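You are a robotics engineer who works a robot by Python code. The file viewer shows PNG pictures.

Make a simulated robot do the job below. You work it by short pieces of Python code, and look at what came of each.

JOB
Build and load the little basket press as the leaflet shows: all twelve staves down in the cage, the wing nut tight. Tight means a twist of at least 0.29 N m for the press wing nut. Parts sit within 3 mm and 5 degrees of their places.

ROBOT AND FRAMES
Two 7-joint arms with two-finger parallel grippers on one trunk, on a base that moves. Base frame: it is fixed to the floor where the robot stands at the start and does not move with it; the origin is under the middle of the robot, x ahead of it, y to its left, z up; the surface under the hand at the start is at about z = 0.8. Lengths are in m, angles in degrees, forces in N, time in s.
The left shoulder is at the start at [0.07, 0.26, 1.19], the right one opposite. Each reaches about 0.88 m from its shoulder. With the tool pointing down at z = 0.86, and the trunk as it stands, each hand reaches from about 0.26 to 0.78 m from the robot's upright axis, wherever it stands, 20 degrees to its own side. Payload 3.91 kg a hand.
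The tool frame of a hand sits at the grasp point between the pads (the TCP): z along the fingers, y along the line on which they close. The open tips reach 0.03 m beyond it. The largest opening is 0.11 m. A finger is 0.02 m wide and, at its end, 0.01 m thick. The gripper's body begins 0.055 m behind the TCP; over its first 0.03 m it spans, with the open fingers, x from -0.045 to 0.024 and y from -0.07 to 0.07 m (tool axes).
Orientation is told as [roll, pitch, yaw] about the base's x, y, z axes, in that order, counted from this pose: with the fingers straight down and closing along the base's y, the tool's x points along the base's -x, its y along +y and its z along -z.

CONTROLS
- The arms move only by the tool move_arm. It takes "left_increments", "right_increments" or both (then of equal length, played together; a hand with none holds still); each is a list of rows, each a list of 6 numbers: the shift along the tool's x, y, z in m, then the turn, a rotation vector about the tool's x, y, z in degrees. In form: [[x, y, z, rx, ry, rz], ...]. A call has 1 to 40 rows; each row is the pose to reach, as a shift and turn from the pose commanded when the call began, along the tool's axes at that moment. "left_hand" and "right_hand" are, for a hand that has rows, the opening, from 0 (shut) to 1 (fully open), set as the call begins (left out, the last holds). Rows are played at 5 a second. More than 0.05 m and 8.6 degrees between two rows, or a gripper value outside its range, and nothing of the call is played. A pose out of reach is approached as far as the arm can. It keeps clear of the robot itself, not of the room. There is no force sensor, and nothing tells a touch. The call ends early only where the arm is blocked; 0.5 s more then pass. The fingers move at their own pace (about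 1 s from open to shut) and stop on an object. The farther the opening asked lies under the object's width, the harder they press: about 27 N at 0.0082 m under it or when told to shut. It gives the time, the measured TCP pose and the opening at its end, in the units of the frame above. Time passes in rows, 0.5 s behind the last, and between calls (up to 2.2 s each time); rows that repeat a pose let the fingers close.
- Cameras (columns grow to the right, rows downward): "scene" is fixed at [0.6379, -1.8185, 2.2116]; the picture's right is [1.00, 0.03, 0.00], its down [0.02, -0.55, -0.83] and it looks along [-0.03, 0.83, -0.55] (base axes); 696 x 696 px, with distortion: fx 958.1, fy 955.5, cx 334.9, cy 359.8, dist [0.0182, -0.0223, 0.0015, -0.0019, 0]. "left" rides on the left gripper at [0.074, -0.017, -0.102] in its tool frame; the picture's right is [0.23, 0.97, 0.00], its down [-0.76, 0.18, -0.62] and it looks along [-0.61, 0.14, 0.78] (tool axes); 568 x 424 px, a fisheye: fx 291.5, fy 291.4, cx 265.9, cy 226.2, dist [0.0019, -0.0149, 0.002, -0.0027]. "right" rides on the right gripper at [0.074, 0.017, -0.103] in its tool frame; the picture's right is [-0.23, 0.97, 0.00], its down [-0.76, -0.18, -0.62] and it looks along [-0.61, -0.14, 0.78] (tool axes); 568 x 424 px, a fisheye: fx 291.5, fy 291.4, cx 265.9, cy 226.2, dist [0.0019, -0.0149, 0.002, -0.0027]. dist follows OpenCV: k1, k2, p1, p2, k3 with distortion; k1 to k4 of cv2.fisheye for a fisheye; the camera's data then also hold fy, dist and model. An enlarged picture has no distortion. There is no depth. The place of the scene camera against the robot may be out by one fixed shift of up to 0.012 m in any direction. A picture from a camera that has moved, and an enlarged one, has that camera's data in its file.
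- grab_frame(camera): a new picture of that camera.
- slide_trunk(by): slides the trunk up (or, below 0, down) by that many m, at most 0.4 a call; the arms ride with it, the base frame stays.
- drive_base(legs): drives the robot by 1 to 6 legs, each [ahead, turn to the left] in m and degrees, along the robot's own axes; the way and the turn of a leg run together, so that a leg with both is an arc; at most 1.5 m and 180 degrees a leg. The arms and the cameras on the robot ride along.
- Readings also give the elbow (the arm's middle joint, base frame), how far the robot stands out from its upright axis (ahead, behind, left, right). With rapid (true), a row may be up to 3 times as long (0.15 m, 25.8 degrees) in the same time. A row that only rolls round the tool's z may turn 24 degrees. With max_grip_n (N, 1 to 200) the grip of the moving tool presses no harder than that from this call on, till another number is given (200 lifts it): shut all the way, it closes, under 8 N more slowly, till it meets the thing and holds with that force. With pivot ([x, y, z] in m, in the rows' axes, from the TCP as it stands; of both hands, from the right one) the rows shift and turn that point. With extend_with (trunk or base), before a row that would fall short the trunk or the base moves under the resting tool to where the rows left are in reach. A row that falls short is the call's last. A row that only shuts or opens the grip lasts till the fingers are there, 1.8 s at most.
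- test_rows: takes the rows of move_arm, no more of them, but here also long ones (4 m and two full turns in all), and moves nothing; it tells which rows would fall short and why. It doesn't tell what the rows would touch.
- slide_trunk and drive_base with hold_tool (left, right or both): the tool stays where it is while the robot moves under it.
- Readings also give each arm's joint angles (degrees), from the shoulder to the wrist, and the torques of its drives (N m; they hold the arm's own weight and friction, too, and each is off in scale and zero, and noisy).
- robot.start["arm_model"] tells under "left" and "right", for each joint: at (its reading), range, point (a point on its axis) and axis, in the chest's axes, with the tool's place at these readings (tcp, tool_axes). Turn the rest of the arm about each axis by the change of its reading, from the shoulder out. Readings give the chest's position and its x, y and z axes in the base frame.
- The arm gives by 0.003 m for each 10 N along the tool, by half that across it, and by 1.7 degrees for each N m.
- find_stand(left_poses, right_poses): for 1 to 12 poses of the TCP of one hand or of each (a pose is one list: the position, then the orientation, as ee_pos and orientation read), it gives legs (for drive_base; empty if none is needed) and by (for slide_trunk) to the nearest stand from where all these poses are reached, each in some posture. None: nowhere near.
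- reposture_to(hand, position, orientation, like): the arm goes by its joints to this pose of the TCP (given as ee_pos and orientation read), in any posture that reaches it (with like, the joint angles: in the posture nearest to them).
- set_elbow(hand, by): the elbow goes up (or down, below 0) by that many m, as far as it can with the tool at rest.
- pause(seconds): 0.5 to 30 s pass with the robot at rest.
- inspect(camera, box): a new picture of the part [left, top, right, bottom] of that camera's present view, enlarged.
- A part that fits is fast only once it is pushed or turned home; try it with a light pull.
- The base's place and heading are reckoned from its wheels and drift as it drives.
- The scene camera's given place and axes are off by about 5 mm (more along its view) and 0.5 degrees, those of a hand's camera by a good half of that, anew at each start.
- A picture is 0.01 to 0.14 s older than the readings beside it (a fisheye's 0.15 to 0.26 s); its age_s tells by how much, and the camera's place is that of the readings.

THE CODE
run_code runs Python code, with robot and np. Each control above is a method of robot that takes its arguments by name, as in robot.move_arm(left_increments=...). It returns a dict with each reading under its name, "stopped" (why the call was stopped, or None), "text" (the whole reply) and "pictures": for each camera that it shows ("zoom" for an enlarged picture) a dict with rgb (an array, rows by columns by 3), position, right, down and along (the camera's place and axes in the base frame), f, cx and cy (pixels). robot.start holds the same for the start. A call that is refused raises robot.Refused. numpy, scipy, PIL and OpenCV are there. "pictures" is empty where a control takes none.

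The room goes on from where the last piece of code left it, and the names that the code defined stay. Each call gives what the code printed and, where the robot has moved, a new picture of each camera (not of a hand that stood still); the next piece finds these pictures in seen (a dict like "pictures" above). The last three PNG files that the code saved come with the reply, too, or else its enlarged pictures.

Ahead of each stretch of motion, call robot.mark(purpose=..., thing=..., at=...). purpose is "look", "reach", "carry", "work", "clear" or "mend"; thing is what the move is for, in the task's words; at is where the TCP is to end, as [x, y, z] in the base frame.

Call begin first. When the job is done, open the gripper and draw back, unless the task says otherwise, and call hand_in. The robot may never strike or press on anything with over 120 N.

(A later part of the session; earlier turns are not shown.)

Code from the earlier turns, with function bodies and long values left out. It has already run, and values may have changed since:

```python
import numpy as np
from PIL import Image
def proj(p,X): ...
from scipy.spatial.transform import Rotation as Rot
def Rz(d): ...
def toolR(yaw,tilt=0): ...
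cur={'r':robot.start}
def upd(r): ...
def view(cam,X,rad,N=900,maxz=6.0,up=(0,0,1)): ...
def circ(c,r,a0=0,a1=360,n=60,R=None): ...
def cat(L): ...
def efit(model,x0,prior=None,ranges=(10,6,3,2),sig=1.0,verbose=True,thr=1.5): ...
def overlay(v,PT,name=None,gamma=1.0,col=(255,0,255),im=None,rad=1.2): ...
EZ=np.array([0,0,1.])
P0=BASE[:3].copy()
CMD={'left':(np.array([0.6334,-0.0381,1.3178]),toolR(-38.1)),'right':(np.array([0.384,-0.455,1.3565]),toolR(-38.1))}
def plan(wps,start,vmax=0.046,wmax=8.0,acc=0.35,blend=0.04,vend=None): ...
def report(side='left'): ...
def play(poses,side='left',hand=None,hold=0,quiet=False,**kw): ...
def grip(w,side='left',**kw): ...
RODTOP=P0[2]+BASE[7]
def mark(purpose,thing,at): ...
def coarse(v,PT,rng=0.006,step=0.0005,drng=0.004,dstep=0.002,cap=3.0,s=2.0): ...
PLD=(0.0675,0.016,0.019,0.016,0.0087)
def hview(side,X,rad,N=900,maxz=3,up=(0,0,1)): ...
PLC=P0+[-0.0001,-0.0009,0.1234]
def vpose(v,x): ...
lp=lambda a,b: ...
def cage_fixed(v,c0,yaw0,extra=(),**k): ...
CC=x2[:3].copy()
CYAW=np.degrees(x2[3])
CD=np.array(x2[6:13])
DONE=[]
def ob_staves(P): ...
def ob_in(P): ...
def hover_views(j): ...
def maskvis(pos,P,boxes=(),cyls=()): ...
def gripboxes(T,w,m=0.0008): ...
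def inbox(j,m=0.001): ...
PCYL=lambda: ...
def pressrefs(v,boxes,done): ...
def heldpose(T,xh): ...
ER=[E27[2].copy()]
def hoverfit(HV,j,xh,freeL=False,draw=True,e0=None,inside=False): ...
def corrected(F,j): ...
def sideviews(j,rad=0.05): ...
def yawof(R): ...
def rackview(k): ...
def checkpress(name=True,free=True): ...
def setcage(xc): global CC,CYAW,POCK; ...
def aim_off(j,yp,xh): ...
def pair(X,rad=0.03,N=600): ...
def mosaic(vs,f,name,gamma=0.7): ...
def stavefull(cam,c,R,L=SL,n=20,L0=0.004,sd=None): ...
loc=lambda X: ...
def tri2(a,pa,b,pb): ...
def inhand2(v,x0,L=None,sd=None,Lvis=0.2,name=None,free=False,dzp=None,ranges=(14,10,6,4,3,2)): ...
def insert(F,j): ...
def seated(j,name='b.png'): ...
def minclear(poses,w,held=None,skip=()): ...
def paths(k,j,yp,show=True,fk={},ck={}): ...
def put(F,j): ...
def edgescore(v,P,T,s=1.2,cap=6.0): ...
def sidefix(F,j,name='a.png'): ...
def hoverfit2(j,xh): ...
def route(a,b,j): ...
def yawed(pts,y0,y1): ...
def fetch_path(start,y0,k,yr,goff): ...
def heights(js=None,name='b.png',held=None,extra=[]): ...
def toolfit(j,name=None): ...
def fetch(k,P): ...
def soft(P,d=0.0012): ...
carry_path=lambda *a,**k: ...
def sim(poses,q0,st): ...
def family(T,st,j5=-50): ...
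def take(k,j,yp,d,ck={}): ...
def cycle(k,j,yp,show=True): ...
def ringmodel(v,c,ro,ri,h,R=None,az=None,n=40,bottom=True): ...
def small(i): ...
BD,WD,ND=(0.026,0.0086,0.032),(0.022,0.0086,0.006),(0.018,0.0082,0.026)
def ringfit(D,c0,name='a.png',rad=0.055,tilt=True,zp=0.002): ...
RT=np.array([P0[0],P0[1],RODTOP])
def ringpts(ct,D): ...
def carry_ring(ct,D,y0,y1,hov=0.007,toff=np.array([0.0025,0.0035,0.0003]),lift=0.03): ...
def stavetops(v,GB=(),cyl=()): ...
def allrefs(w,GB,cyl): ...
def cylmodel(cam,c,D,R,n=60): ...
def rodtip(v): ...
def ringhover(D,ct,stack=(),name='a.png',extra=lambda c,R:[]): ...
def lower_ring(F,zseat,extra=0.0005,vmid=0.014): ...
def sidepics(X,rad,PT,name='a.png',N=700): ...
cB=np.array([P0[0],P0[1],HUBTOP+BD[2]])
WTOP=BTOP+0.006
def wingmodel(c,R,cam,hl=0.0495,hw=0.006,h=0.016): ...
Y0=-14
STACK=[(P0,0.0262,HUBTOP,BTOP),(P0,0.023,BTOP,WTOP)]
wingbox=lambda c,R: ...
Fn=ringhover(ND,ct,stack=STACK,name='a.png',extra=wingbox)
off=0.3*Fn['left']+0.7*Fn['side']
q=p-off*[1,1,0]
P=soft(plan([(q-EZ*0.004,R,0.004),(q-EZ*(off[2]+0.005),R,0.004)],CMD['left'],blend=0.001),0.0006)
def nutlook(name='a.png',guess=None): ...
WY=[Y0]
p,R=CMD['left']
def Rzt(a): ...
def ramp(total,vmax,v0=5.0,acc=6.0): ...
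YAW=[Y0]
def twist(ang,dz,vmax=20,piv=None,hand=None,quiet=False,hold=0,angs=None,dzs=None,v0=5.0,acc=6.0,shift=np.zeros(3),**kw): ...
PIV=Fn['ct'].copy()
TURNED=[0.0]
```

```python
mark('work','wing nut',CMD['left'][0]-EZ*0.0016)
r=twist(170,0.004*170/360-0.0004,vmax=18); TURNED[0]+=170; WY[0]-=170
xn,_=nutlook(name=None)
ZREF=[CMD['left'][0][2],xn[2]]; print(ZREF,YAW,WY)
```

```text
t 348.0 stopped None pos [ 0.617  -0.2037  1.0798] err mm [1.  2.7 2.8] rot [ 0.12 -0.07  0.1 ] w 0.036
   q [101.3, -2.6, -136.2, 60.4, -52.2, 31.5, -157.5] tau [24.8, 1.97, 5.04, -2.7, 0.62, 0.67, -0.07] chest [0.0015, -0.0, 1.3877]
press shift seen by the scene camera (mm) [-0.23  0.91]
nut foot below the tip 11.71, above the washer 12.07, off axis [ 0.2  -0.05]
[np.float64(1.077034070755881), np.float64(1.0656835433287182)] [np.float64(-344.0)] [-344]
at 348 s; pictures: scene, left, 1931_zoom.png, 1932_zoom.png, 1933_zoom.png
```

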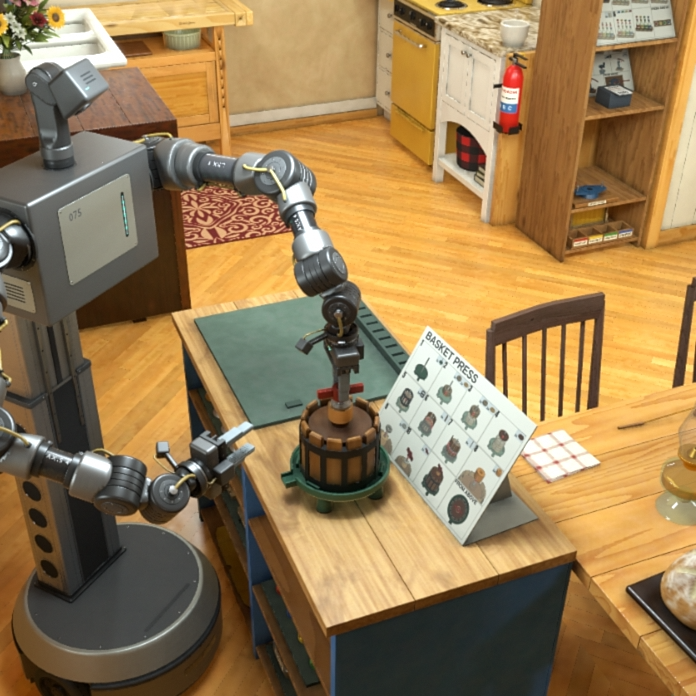

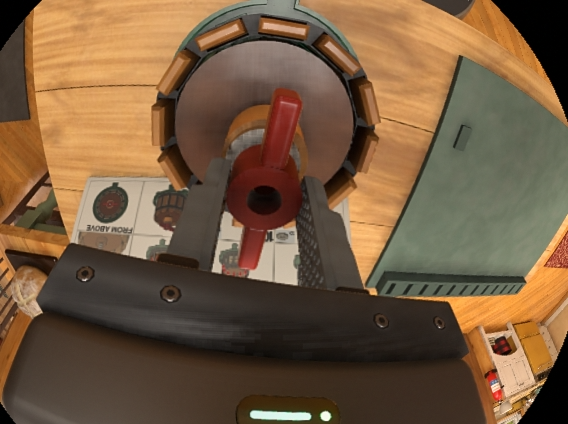

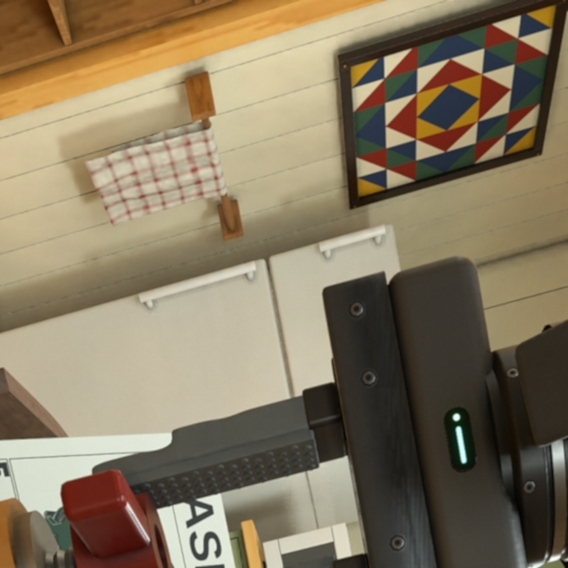

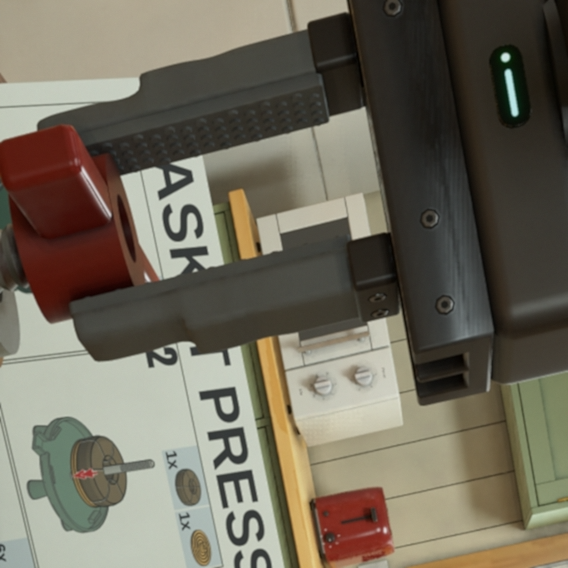

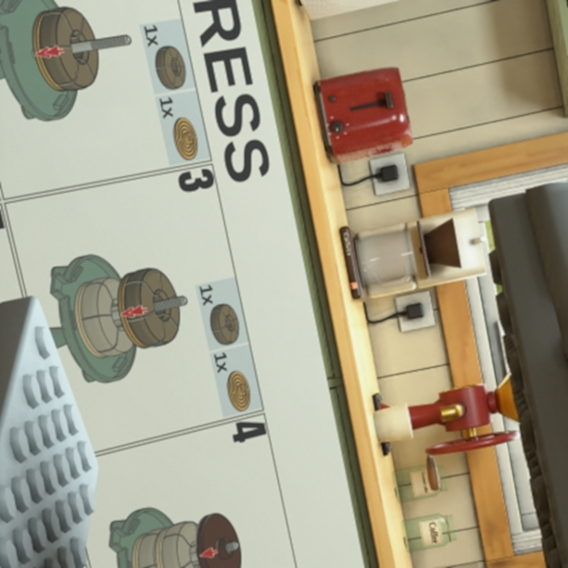

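```python
PITCH=0.0042
def regrip(back,ztop,depth=0.0175,shift=np.zeros(3),opening=0.49):
    p,R=CMD['left']; zt=ztop+0.03-depth-0.0008; up=zt+depth+0.007-p[2]; end=zt-p[2]
    mark('clear','wing nut',p+EZ*up); r=grip(opening,quiet=True); assert r['left_width']>0.048,r['left_width']
    a=ramp(back-6,23,v0=8,acc=8); angs=np.r_[0.5,3,3+a,back-0.7,back,back]; z=np.r_[up*0.5,up,np.full(len(a),up),end+(up-end)*0.5,end+0.0015,end]
    mark('reach','wing nut',[p[0],p[1],zt]); return twist(-back,0,angs=-angs,dzs=-z,shift=shift)
p,R=CMD['left']; sh=(R@np.r_[PIV[:2],0]); AX=p+sh; PIV=np.zeros(3)
r=regrip(330,xn[2],shift=sh)
p,R=CMD['left']; ct,at,x=ringfit(ND,p+R@[0,0,0.0125],rad=0.065,tilt=False,name='b.png')
xn,_=nutlook(guess=xn[2])
```

```text
t 353.6 stopped None pos [ 0.6186 -0.2043  1.0794] err mm [3.1 2.2 2. ] rot [-0.    0.41  0.  ] w 0.0535
   q [92.0, 0.0, -112.2, 48.9, -74.3, 16.3, 154.0] tau [25.31, 2.01, 5.25, -1.58, 0.3, -0.05, -0.05] chest [0.0006, -0.0007, 1.3938]
fit ['152/165 0.24']
in tool [ 0.96 -0.39 13.19] axis [ 0.26 -0.11] sd [0.06 0.02 0.09]
press shift seen by the scene camera (mm) [-0.23  0.95]
nut foot below the tip 11.53, above the washer 12.25, off axis [-0.26 -0.33]
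at 354 s; pictures: scene, left, b.png, a.png
```

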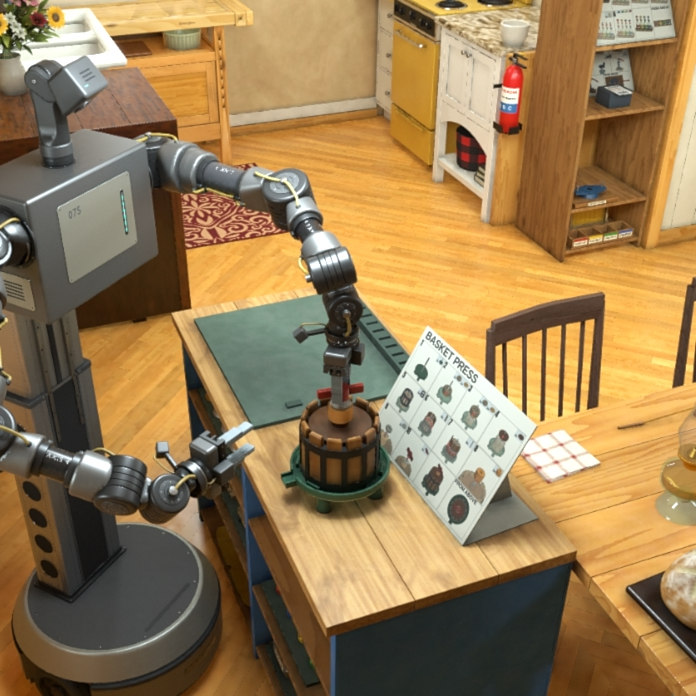

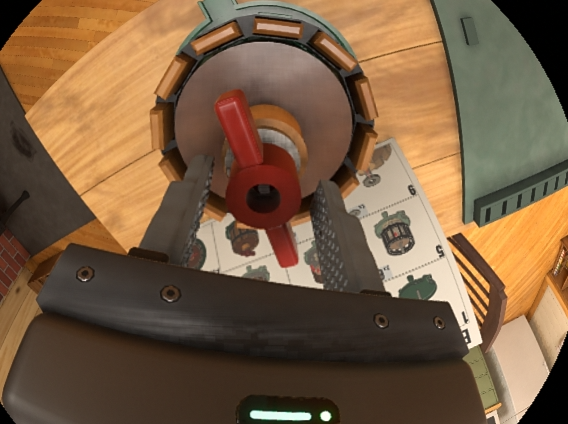

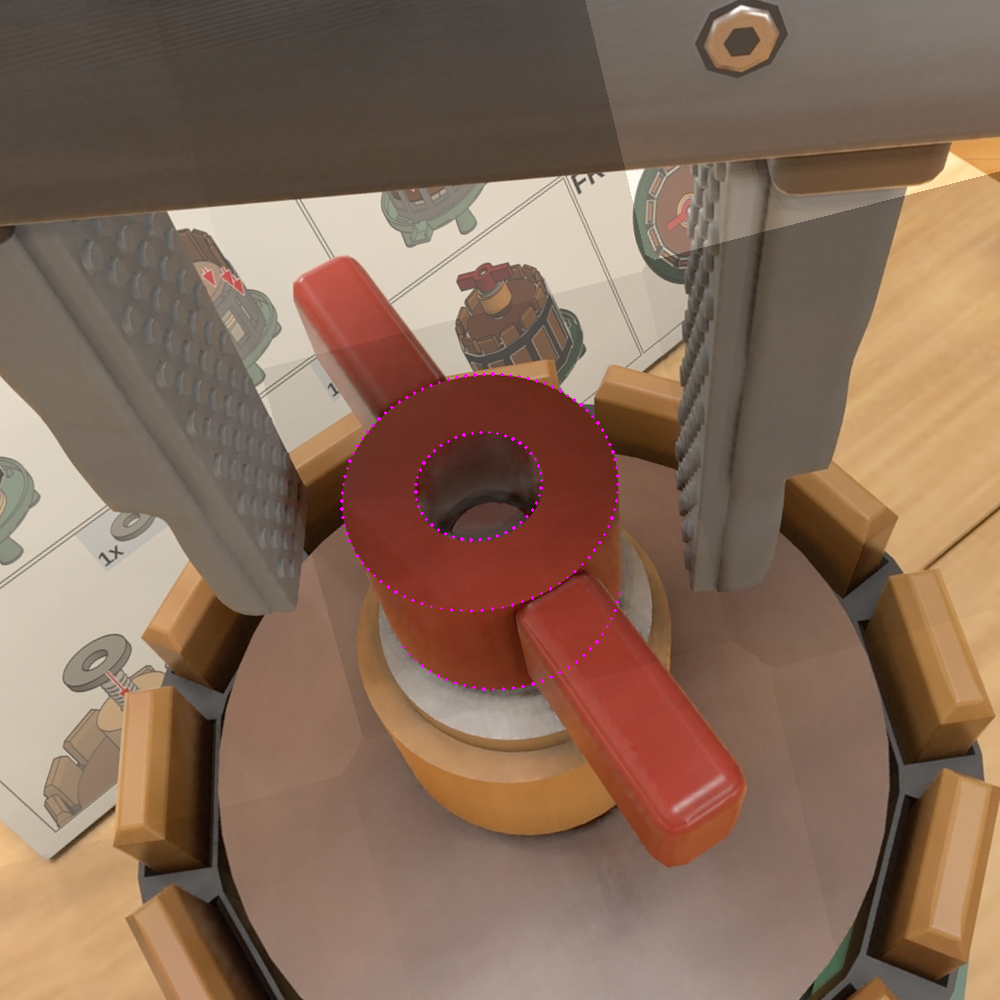

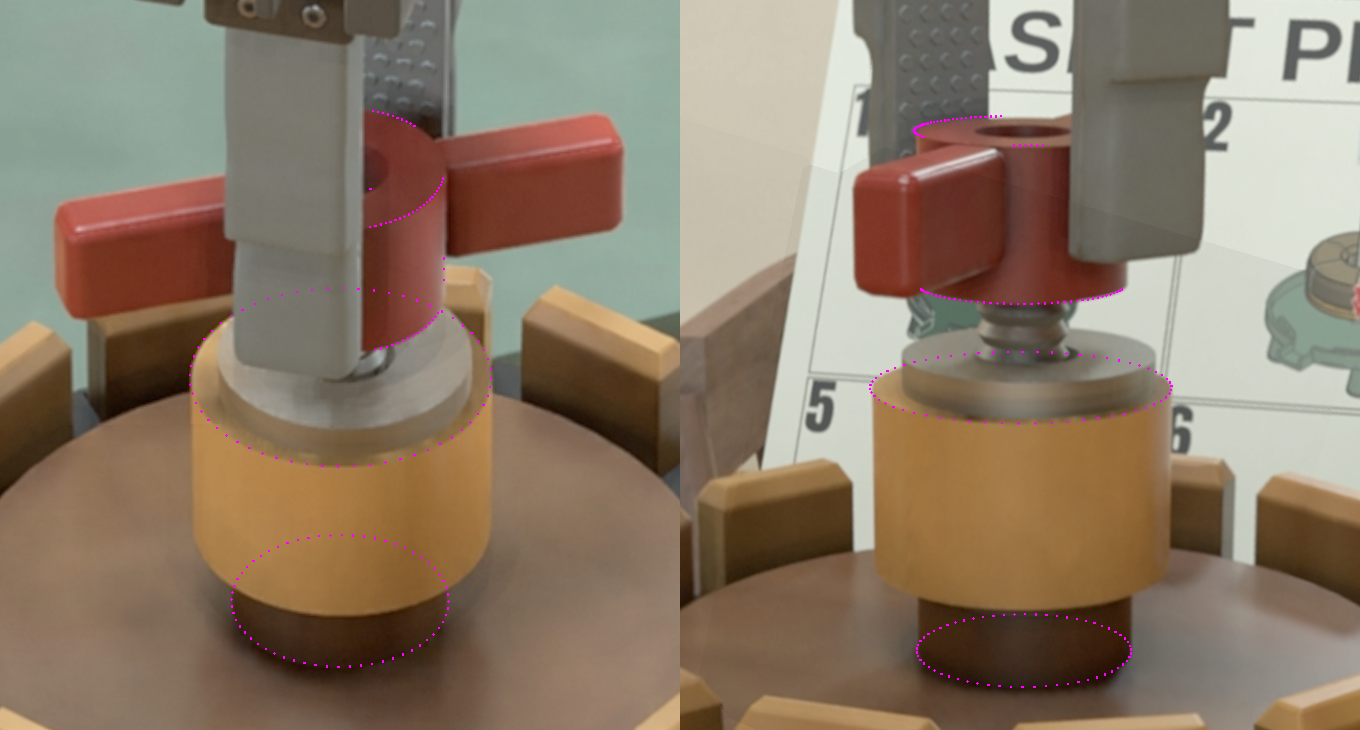

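```python
PIV=np.r_[ct[:2],0]
print(PIV)
p,R=CMD['left']
mark('work','wing nut',p-EZ*PITCH*330/360)
r=grip(0.0)
r=twist(330,PITCH*330/360,vmax=20)
TURNED[0]+=330; WY[0]-=330
xn,_=nutlook()
print(xn)
```

```text
[ 0.001  -0.0004  0.    ]
t 354.4 stopped None pos [ 0.6185 -0.2047  1.0791] err mm [3.  1.8 1.7] rot [-0.1   0.44  0.  ] w 0.0345
   q [91.9, 0.1, -112.2, 48.9, -74.2, 16.2, 154.0] tau [25.34, 3.17, 5.01, -1.44, -0.12, -0.12, -0.01] chest [0.0006, -0.0011, 1.3938]
t 358.8 stopped None pos [ 0.6177 -0.2038  1.0736] err mm [2.4 2.2 0.1] rot [ 0.04  0.22 -0.2 ] w 0.0341
   q [101.0, -2.8, -138.0, 60.6, -49.9, 32.0, -156.6] tau [24.18, 4.3, 3.13, -2.9, -0.34, 0.37, -0.11] chest [0.0009, -0.0029, 1.3918]
press shift seen by the scene camera (mm) [0.   0.97]
nut foot below the tip 15.23, above the washer 8.54, off axis [ 0.21 -0.21]
[ 0.6179 -0.2035  1.0622]
at 359 s; pictures: scene, left, a.png
```

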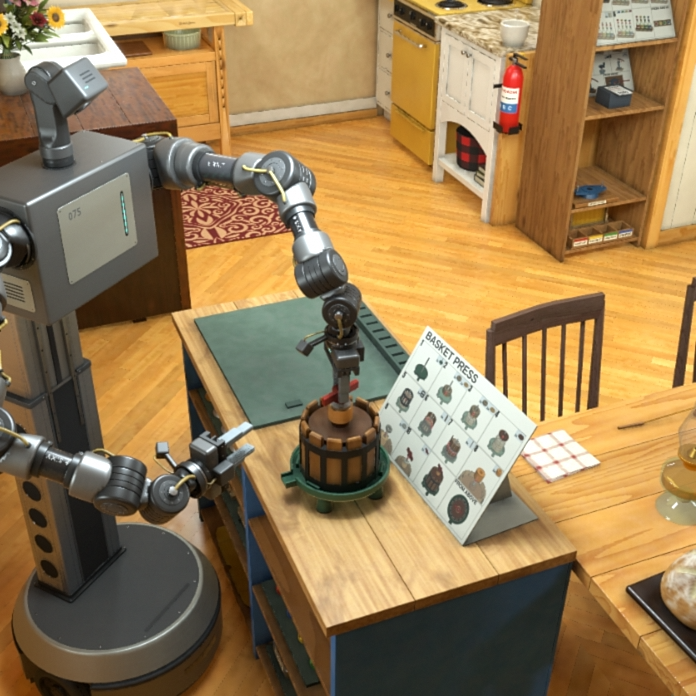

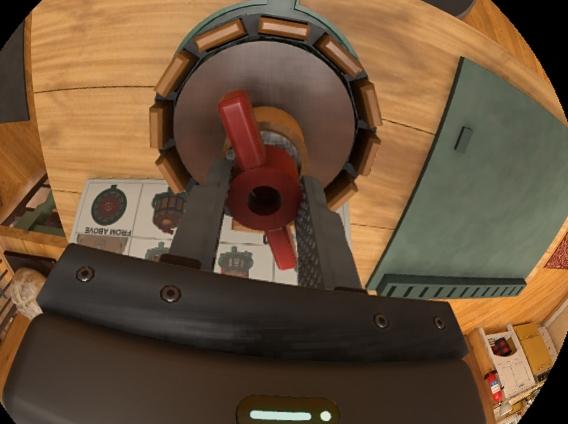

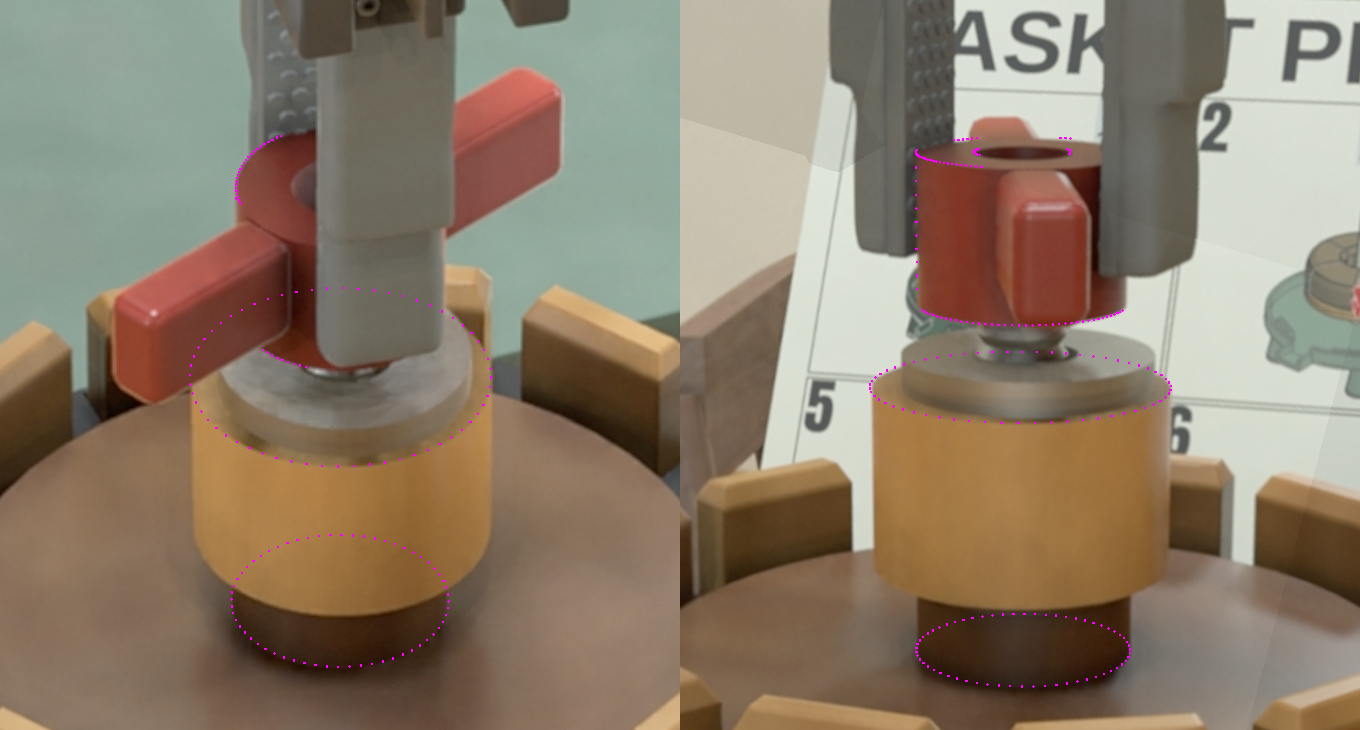

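```python
PITCH=0.004
r=regrip(240,xn[2])
print(YAW,WY,(WY[0]-YAW[0]+90)%180-90)
xn,_=nutlook(guess=xn[2])
```

```text
t 363.8 stopped None pos [ 0.6172 -0.2043  1.0742] err mm [2.6 3.4 0.3] rot [ 0.07  0.29 -0.1 ] w 0.0543
   q [93.4, -0.2, -116.6, 51.2, -70.9, 19.4, 66.9] tau [25.67, 2.37, 5.32, -1.96, 0.26, -0.07, -0.05] chest [-0.0004, -0.0003, 1.3898]
[np.float64(-104.0)] [-674] -30.0
press shift seen by the scene camera (mm) [0.48 1.24]
nut foot below the tip 15.47, above the washer 8.30, off axis [ 0.11 -0.11]
at 364 s; pictures: scene, left, a.png
```

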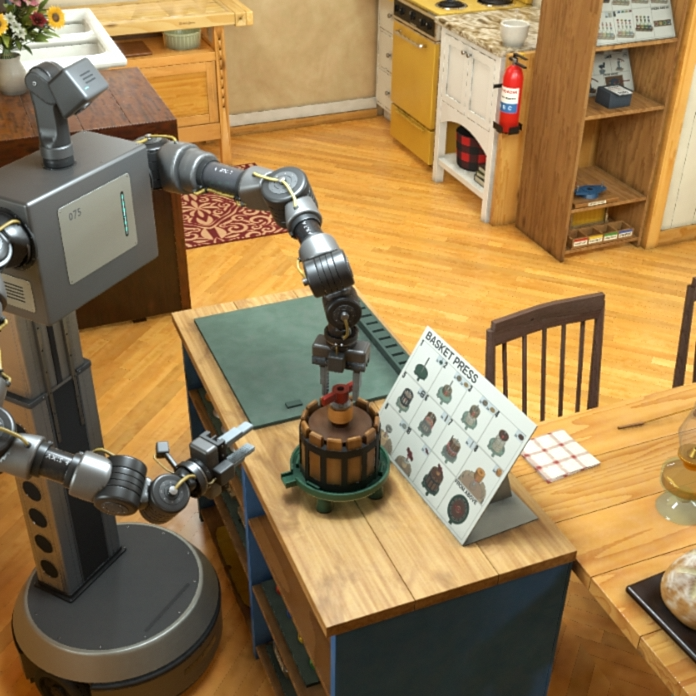

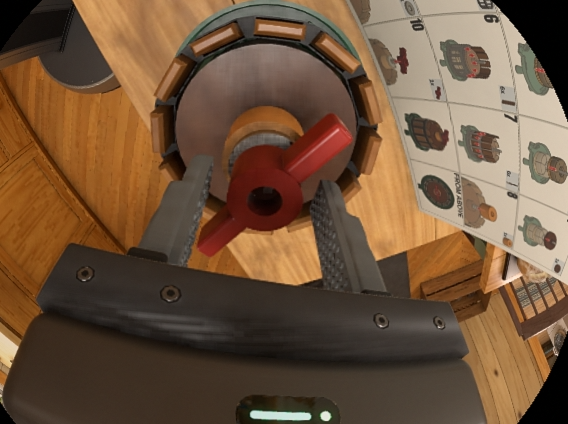

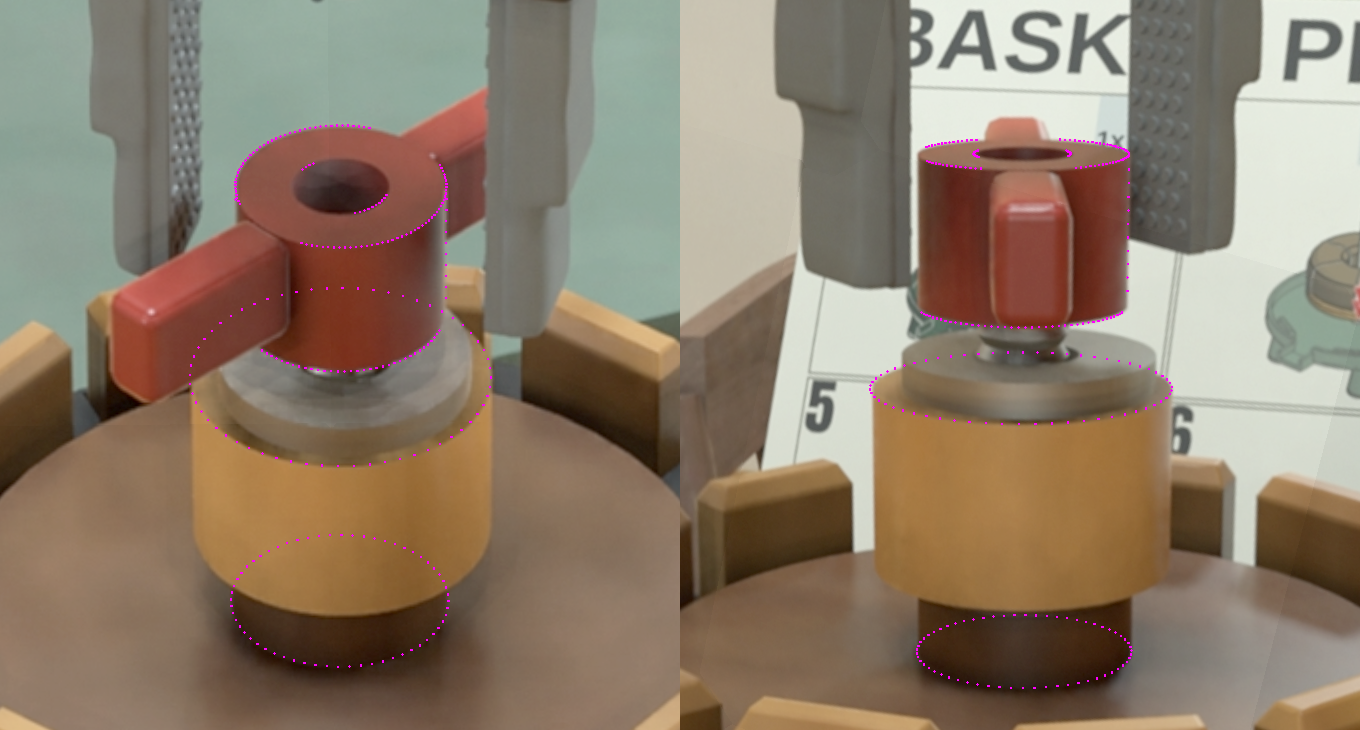

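```python
print(Fn['ct'],ct)
o=ringfit(ND,np.array([P0[0],P0[1],xn[2]]),name='b.png')
print(o)
```

```text
[0.0005 0.     0.0126] [ 0.001  -0.0004  0.0132]
fit ['148/165 0.29']
in tool [ 0.6   0.31 11.85] axis [-0.13 -0.46] sd [0.02 0.05 0.08]
(array([0.0006, 0.0003, 0.0119]), array([-0.0022, -0.008 , -1.    ]), array([ 0.6151, -0.2072,  1.062 ,  0.0002, -0.0083]))
at 364 s; pictures: b.png
```

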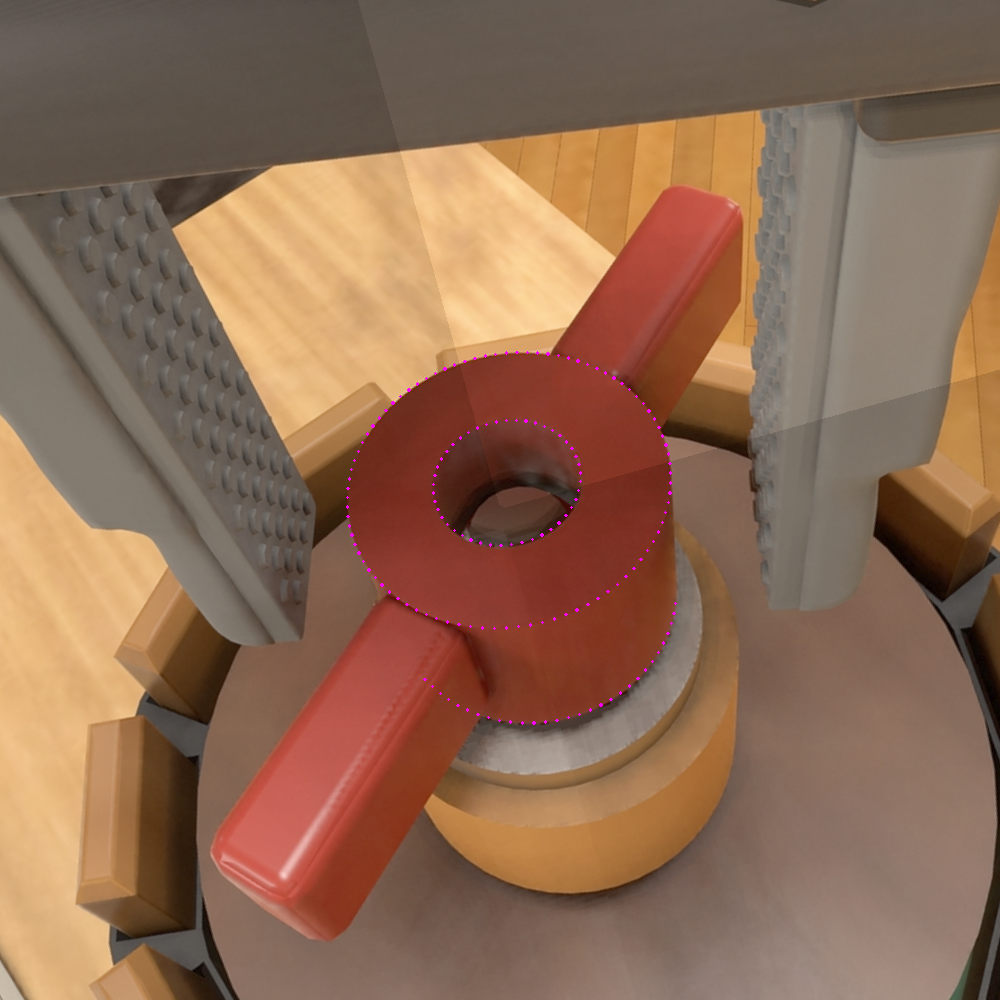

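```python
ct=o[0]; PIV=np.r_[ct[:2],0]
p,R=CMD['left']
mark('work','wing nut',p-EZ*PITCH*240/360)
r=grip(0.0)
r=twist(240,PITCH*240/360,vmax=20)
TURNED[0]+=240; WY[0]-=240
xn,_=nutlook()
print(xn,YAW,WY)
```

```text
t 364.8 stopped None pos [ 0.617  -0.2044  1.074 ] err mm [2.4 3.3 0.1] rot [ 0.15  0.17 -0.2 ] w 0.0346
   q [93.4, -0.3, -116.7, 51.1, -70.9, 19.3, 66.9] tau [25.83, 1.58, 5.04, -2.11, 0.29, -0.12, 0.0] chest [-0.0005, -0.0002, 1.3898]
t 368.3 stopped None pos [ 0.6168 -0.2045  1.0707] err mm [ 1.1  2.8 -0.5] rot [ 0.03 -0.1  -0.3 ] w 0.033
   q [100.6, -2.7, -136.8, 60.3, -51.2, 31.2, -157.5] tau [26.97, 3.87, 3.53, -5.04, -0.06, -0.24, -0.1] chest [-0.0009, -0.0011, 1.3889]
press shift seen by the scene camera (mm) [0.4  0.83]
nut foot below the tip 17.99, above the washer 5.79, off axis [-0.03  0.2 ]
[ 0.6177 -0.2031  1.0594] [np.float64(-344.0)] [-914]
at 368 s; pictures: scene, left, a.png
```

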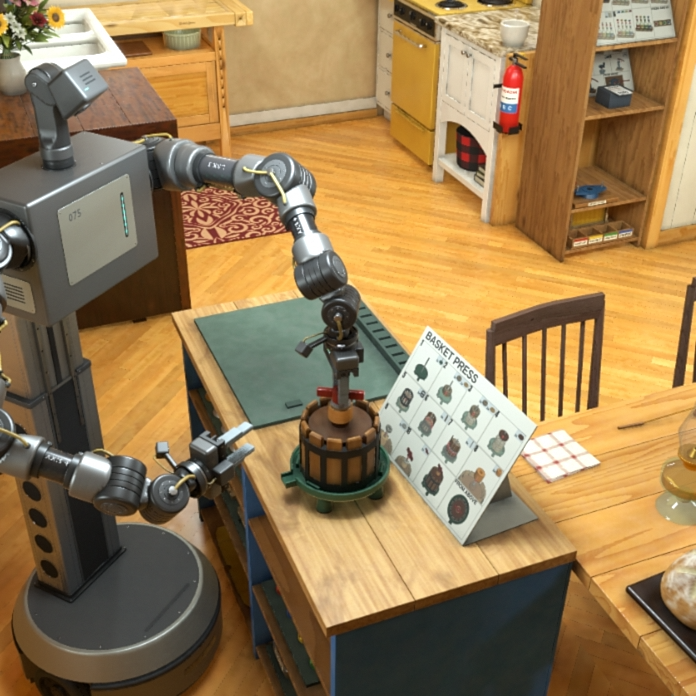

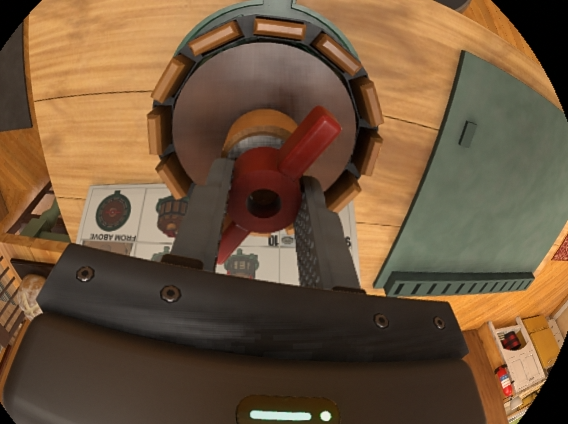

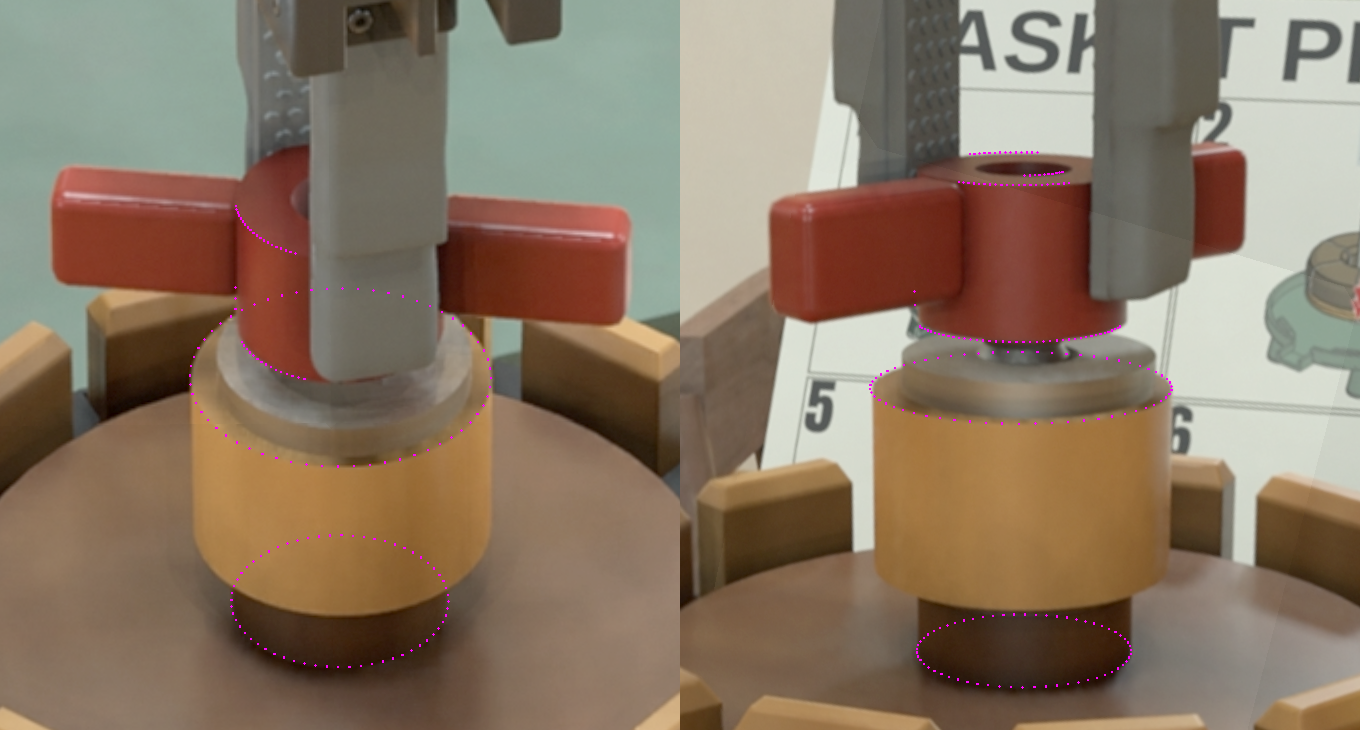

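```python
r=regrip(330,xn[2])
print(YAW,WY,(WY[0]-YAW[0]+90)%180-90)
xn,_=nutlook(guess=xn[2])
o=ringfit(ND,np.array([P0[0],P0[1],xn[2]]),name='b.png')
```

```text
t 373.7 stopped None pos [ 0.618  -0.2043  1.0717] err mm [2.4 3.3 0.6] rot [0.1  0.39 0.2 ] w 0.0539
   q [90.7, -0.1, -110.0, 47.5, -75.5, 14.1, 152.7] tau [26.05, 2.53, 5.44, -1.27, 0.35, -0.04, -0.04] chest [-0.0002, -0.0008, 1.392]
[np.float64(-14.0)] [-914] 0.0
press shift seen by the scene camera (mm) [0.3  0.94]
nut foot below the tip 17.93, above the washer 5.85, off axis [-0.16 -0.01]
fit ['139/165 0.28']
in tool [ 0.86  0.06 11.26] axis [ 0.2  -0.13] sd [0.05 0.02 0.08]
at 374 s; pictures: scene, left, a.png, b.png
```

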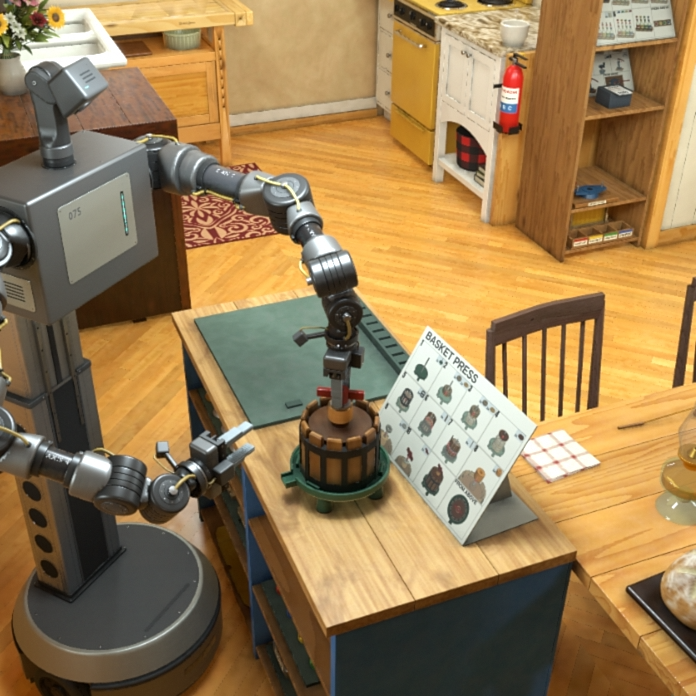

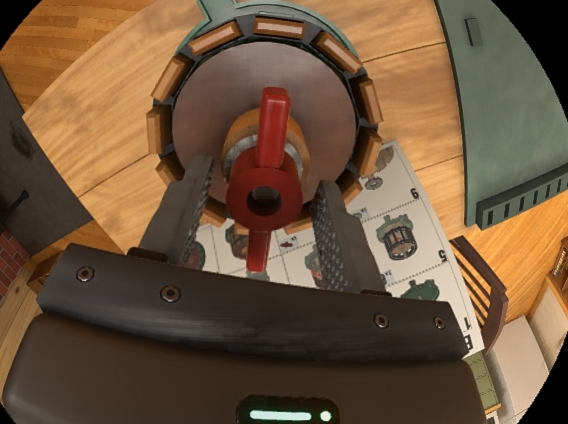

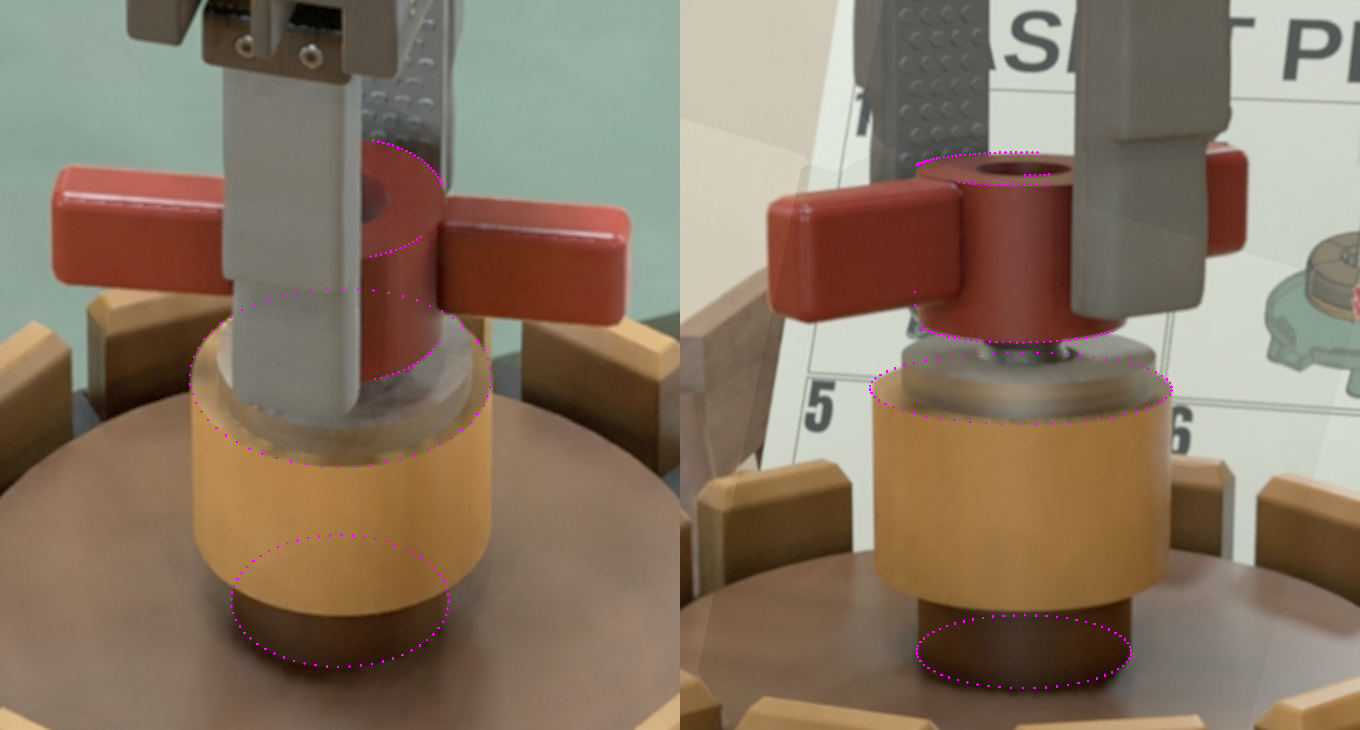

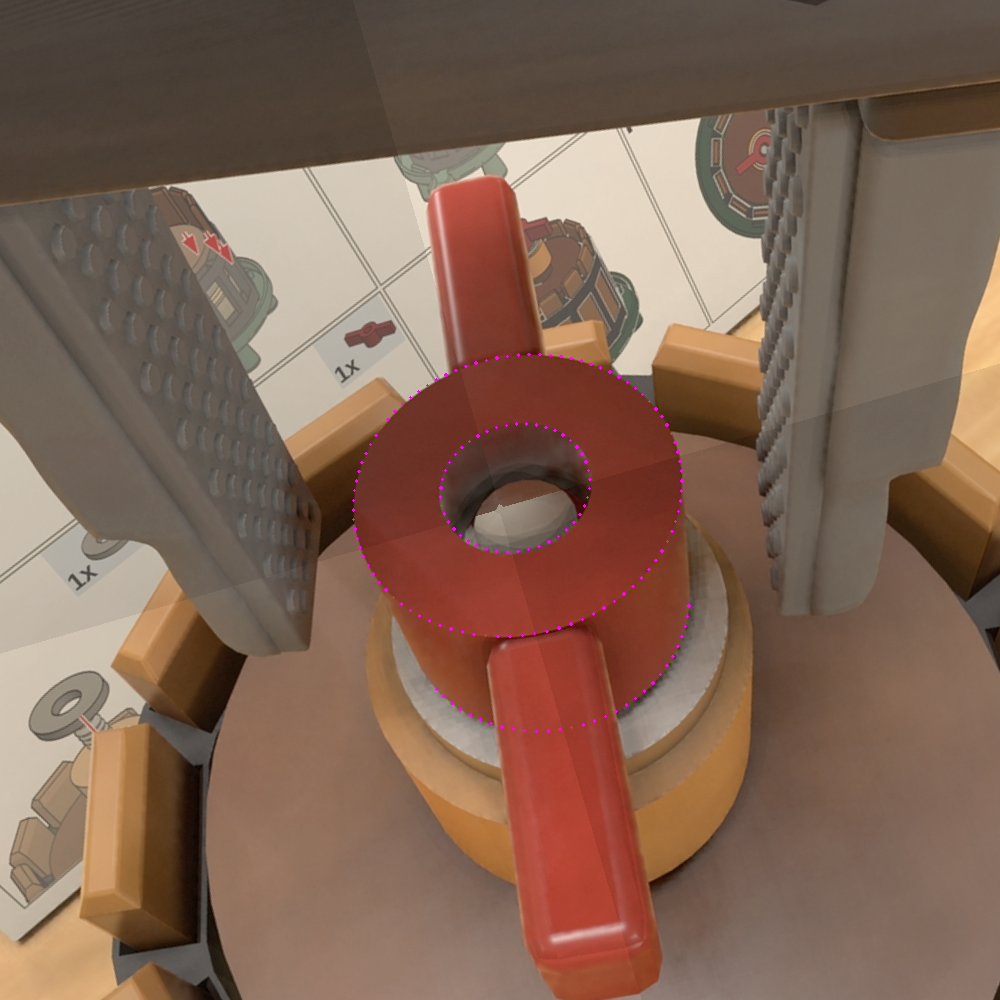

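```python
ct=o[0]; PIV=np.r_[ct[:2],0]*0.7
p,R=CMD['left']
mark('work','wing nut',p-EZ*PITCH*330/360)
r=grip(0.0)
r=twist(330,PITCH*330/360,vmax=20)
TURNED[0]+=330; WY[0]-=330
xn,_=nutlook()
print(xn,YAW,WY)
```

```text
t 374.8 stopped None pos [ 0.6182 -0.204   1.0717] err mm [2.6 3.6 0.6] rot [-0.    0.41  0.2 ] w 0.0355
   q [90.7, 0.0, -110.0, 47.5, -75.5, 14.2, 152.6] tau [25.92, 1.06, 4.87, -1.92, 0.36, -0.08, -0.02] chest [-0.0002, -0.0007, 1.392]
t 379.1 stopped None pos [ 0.6175 -0.2041  1.0664] err mm [ 1.9  3.2 -1. ] rot [ 0.26  0.18 -0.1 ] w 0.0353
   q [99.9, -3.0, -137.2, 59.3, -51.0, 31.5, -157.4] tau [25.99, 2.69, 4.57, -4.36, 0.62, 0.0, -0.12] chest [0.0004, -0.0004, 1.389]
press shift seen by the scene camera (mm) [0.23 1.02]
nut foot below the tip 21.61, above the washer 2.17, off axis [ 0.15 -0.16]
[ 0.6179 -0.2034  1.0558] [np.float64(-344.0)] [-1244]
at 379 s; pictures: scene, left, a.png
```

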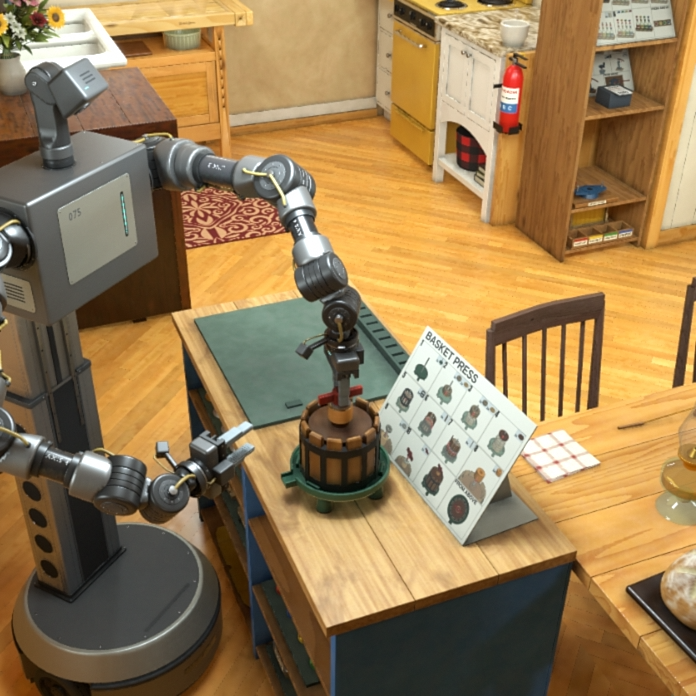

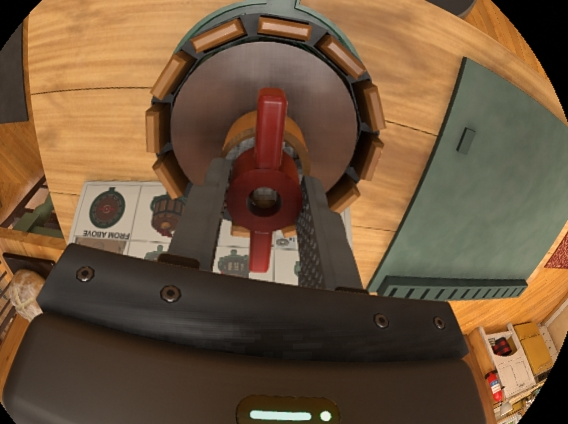

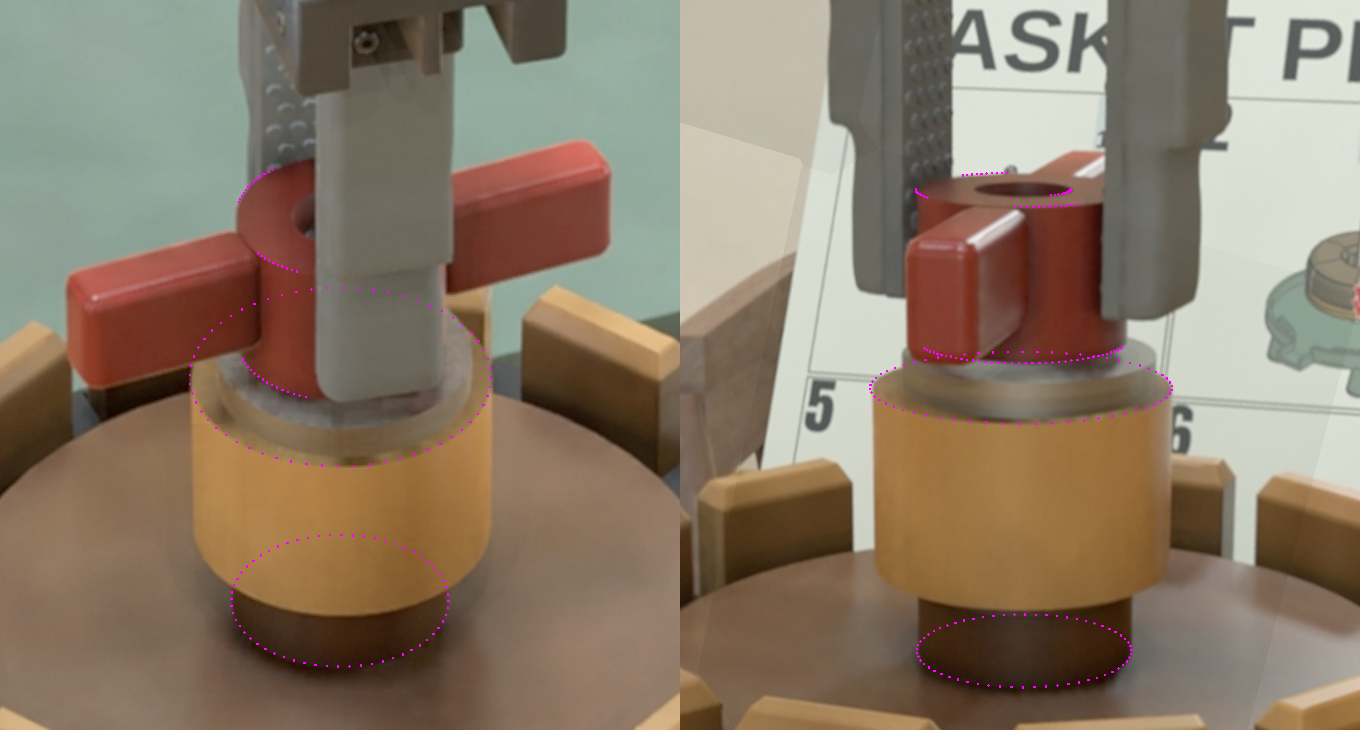

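```python
r=regrip(340,xn[2]+0.0005)
print(YAW,WY,(WY[0]-YAW[0]+90)%180-90)
xn,W=nutlook(guess=xn[2])
o=ringfit(ND,np.array([P0[0],P0[1],xn[2]]),name='b.png')
```

```text
t 384.5 stopped None pos [ 0.6165 -0.2041  1.0694] err mm [0.9 3.4 1.4] rot [ 0.13  0.39 -0.1 ] w 0.054
   q [90.4, -0.1, -109.8, 47.0, -75.7, 14.0, 162.0] tau [25.81, 2.19, 5.45, -1.17, 0.33, -0.04, -0.01] chest [0.0004, -0.0011, 1.3902]
[np.float64(-4.0)] [-1244] 20.0
press shift seen by the scene camera (mm) [0.13 1.15]
nut foot below the tip 21.63, above the washer 2.15, off axis [0.07 0.08]
fit ['141/165 0.40']
in tool [ 1.05  0.95 13.53] axis [0.13 0.2 ] sd [0.05 0.02 0.09]
at 384 s; pictures: scene, left, a.png, b.png
```

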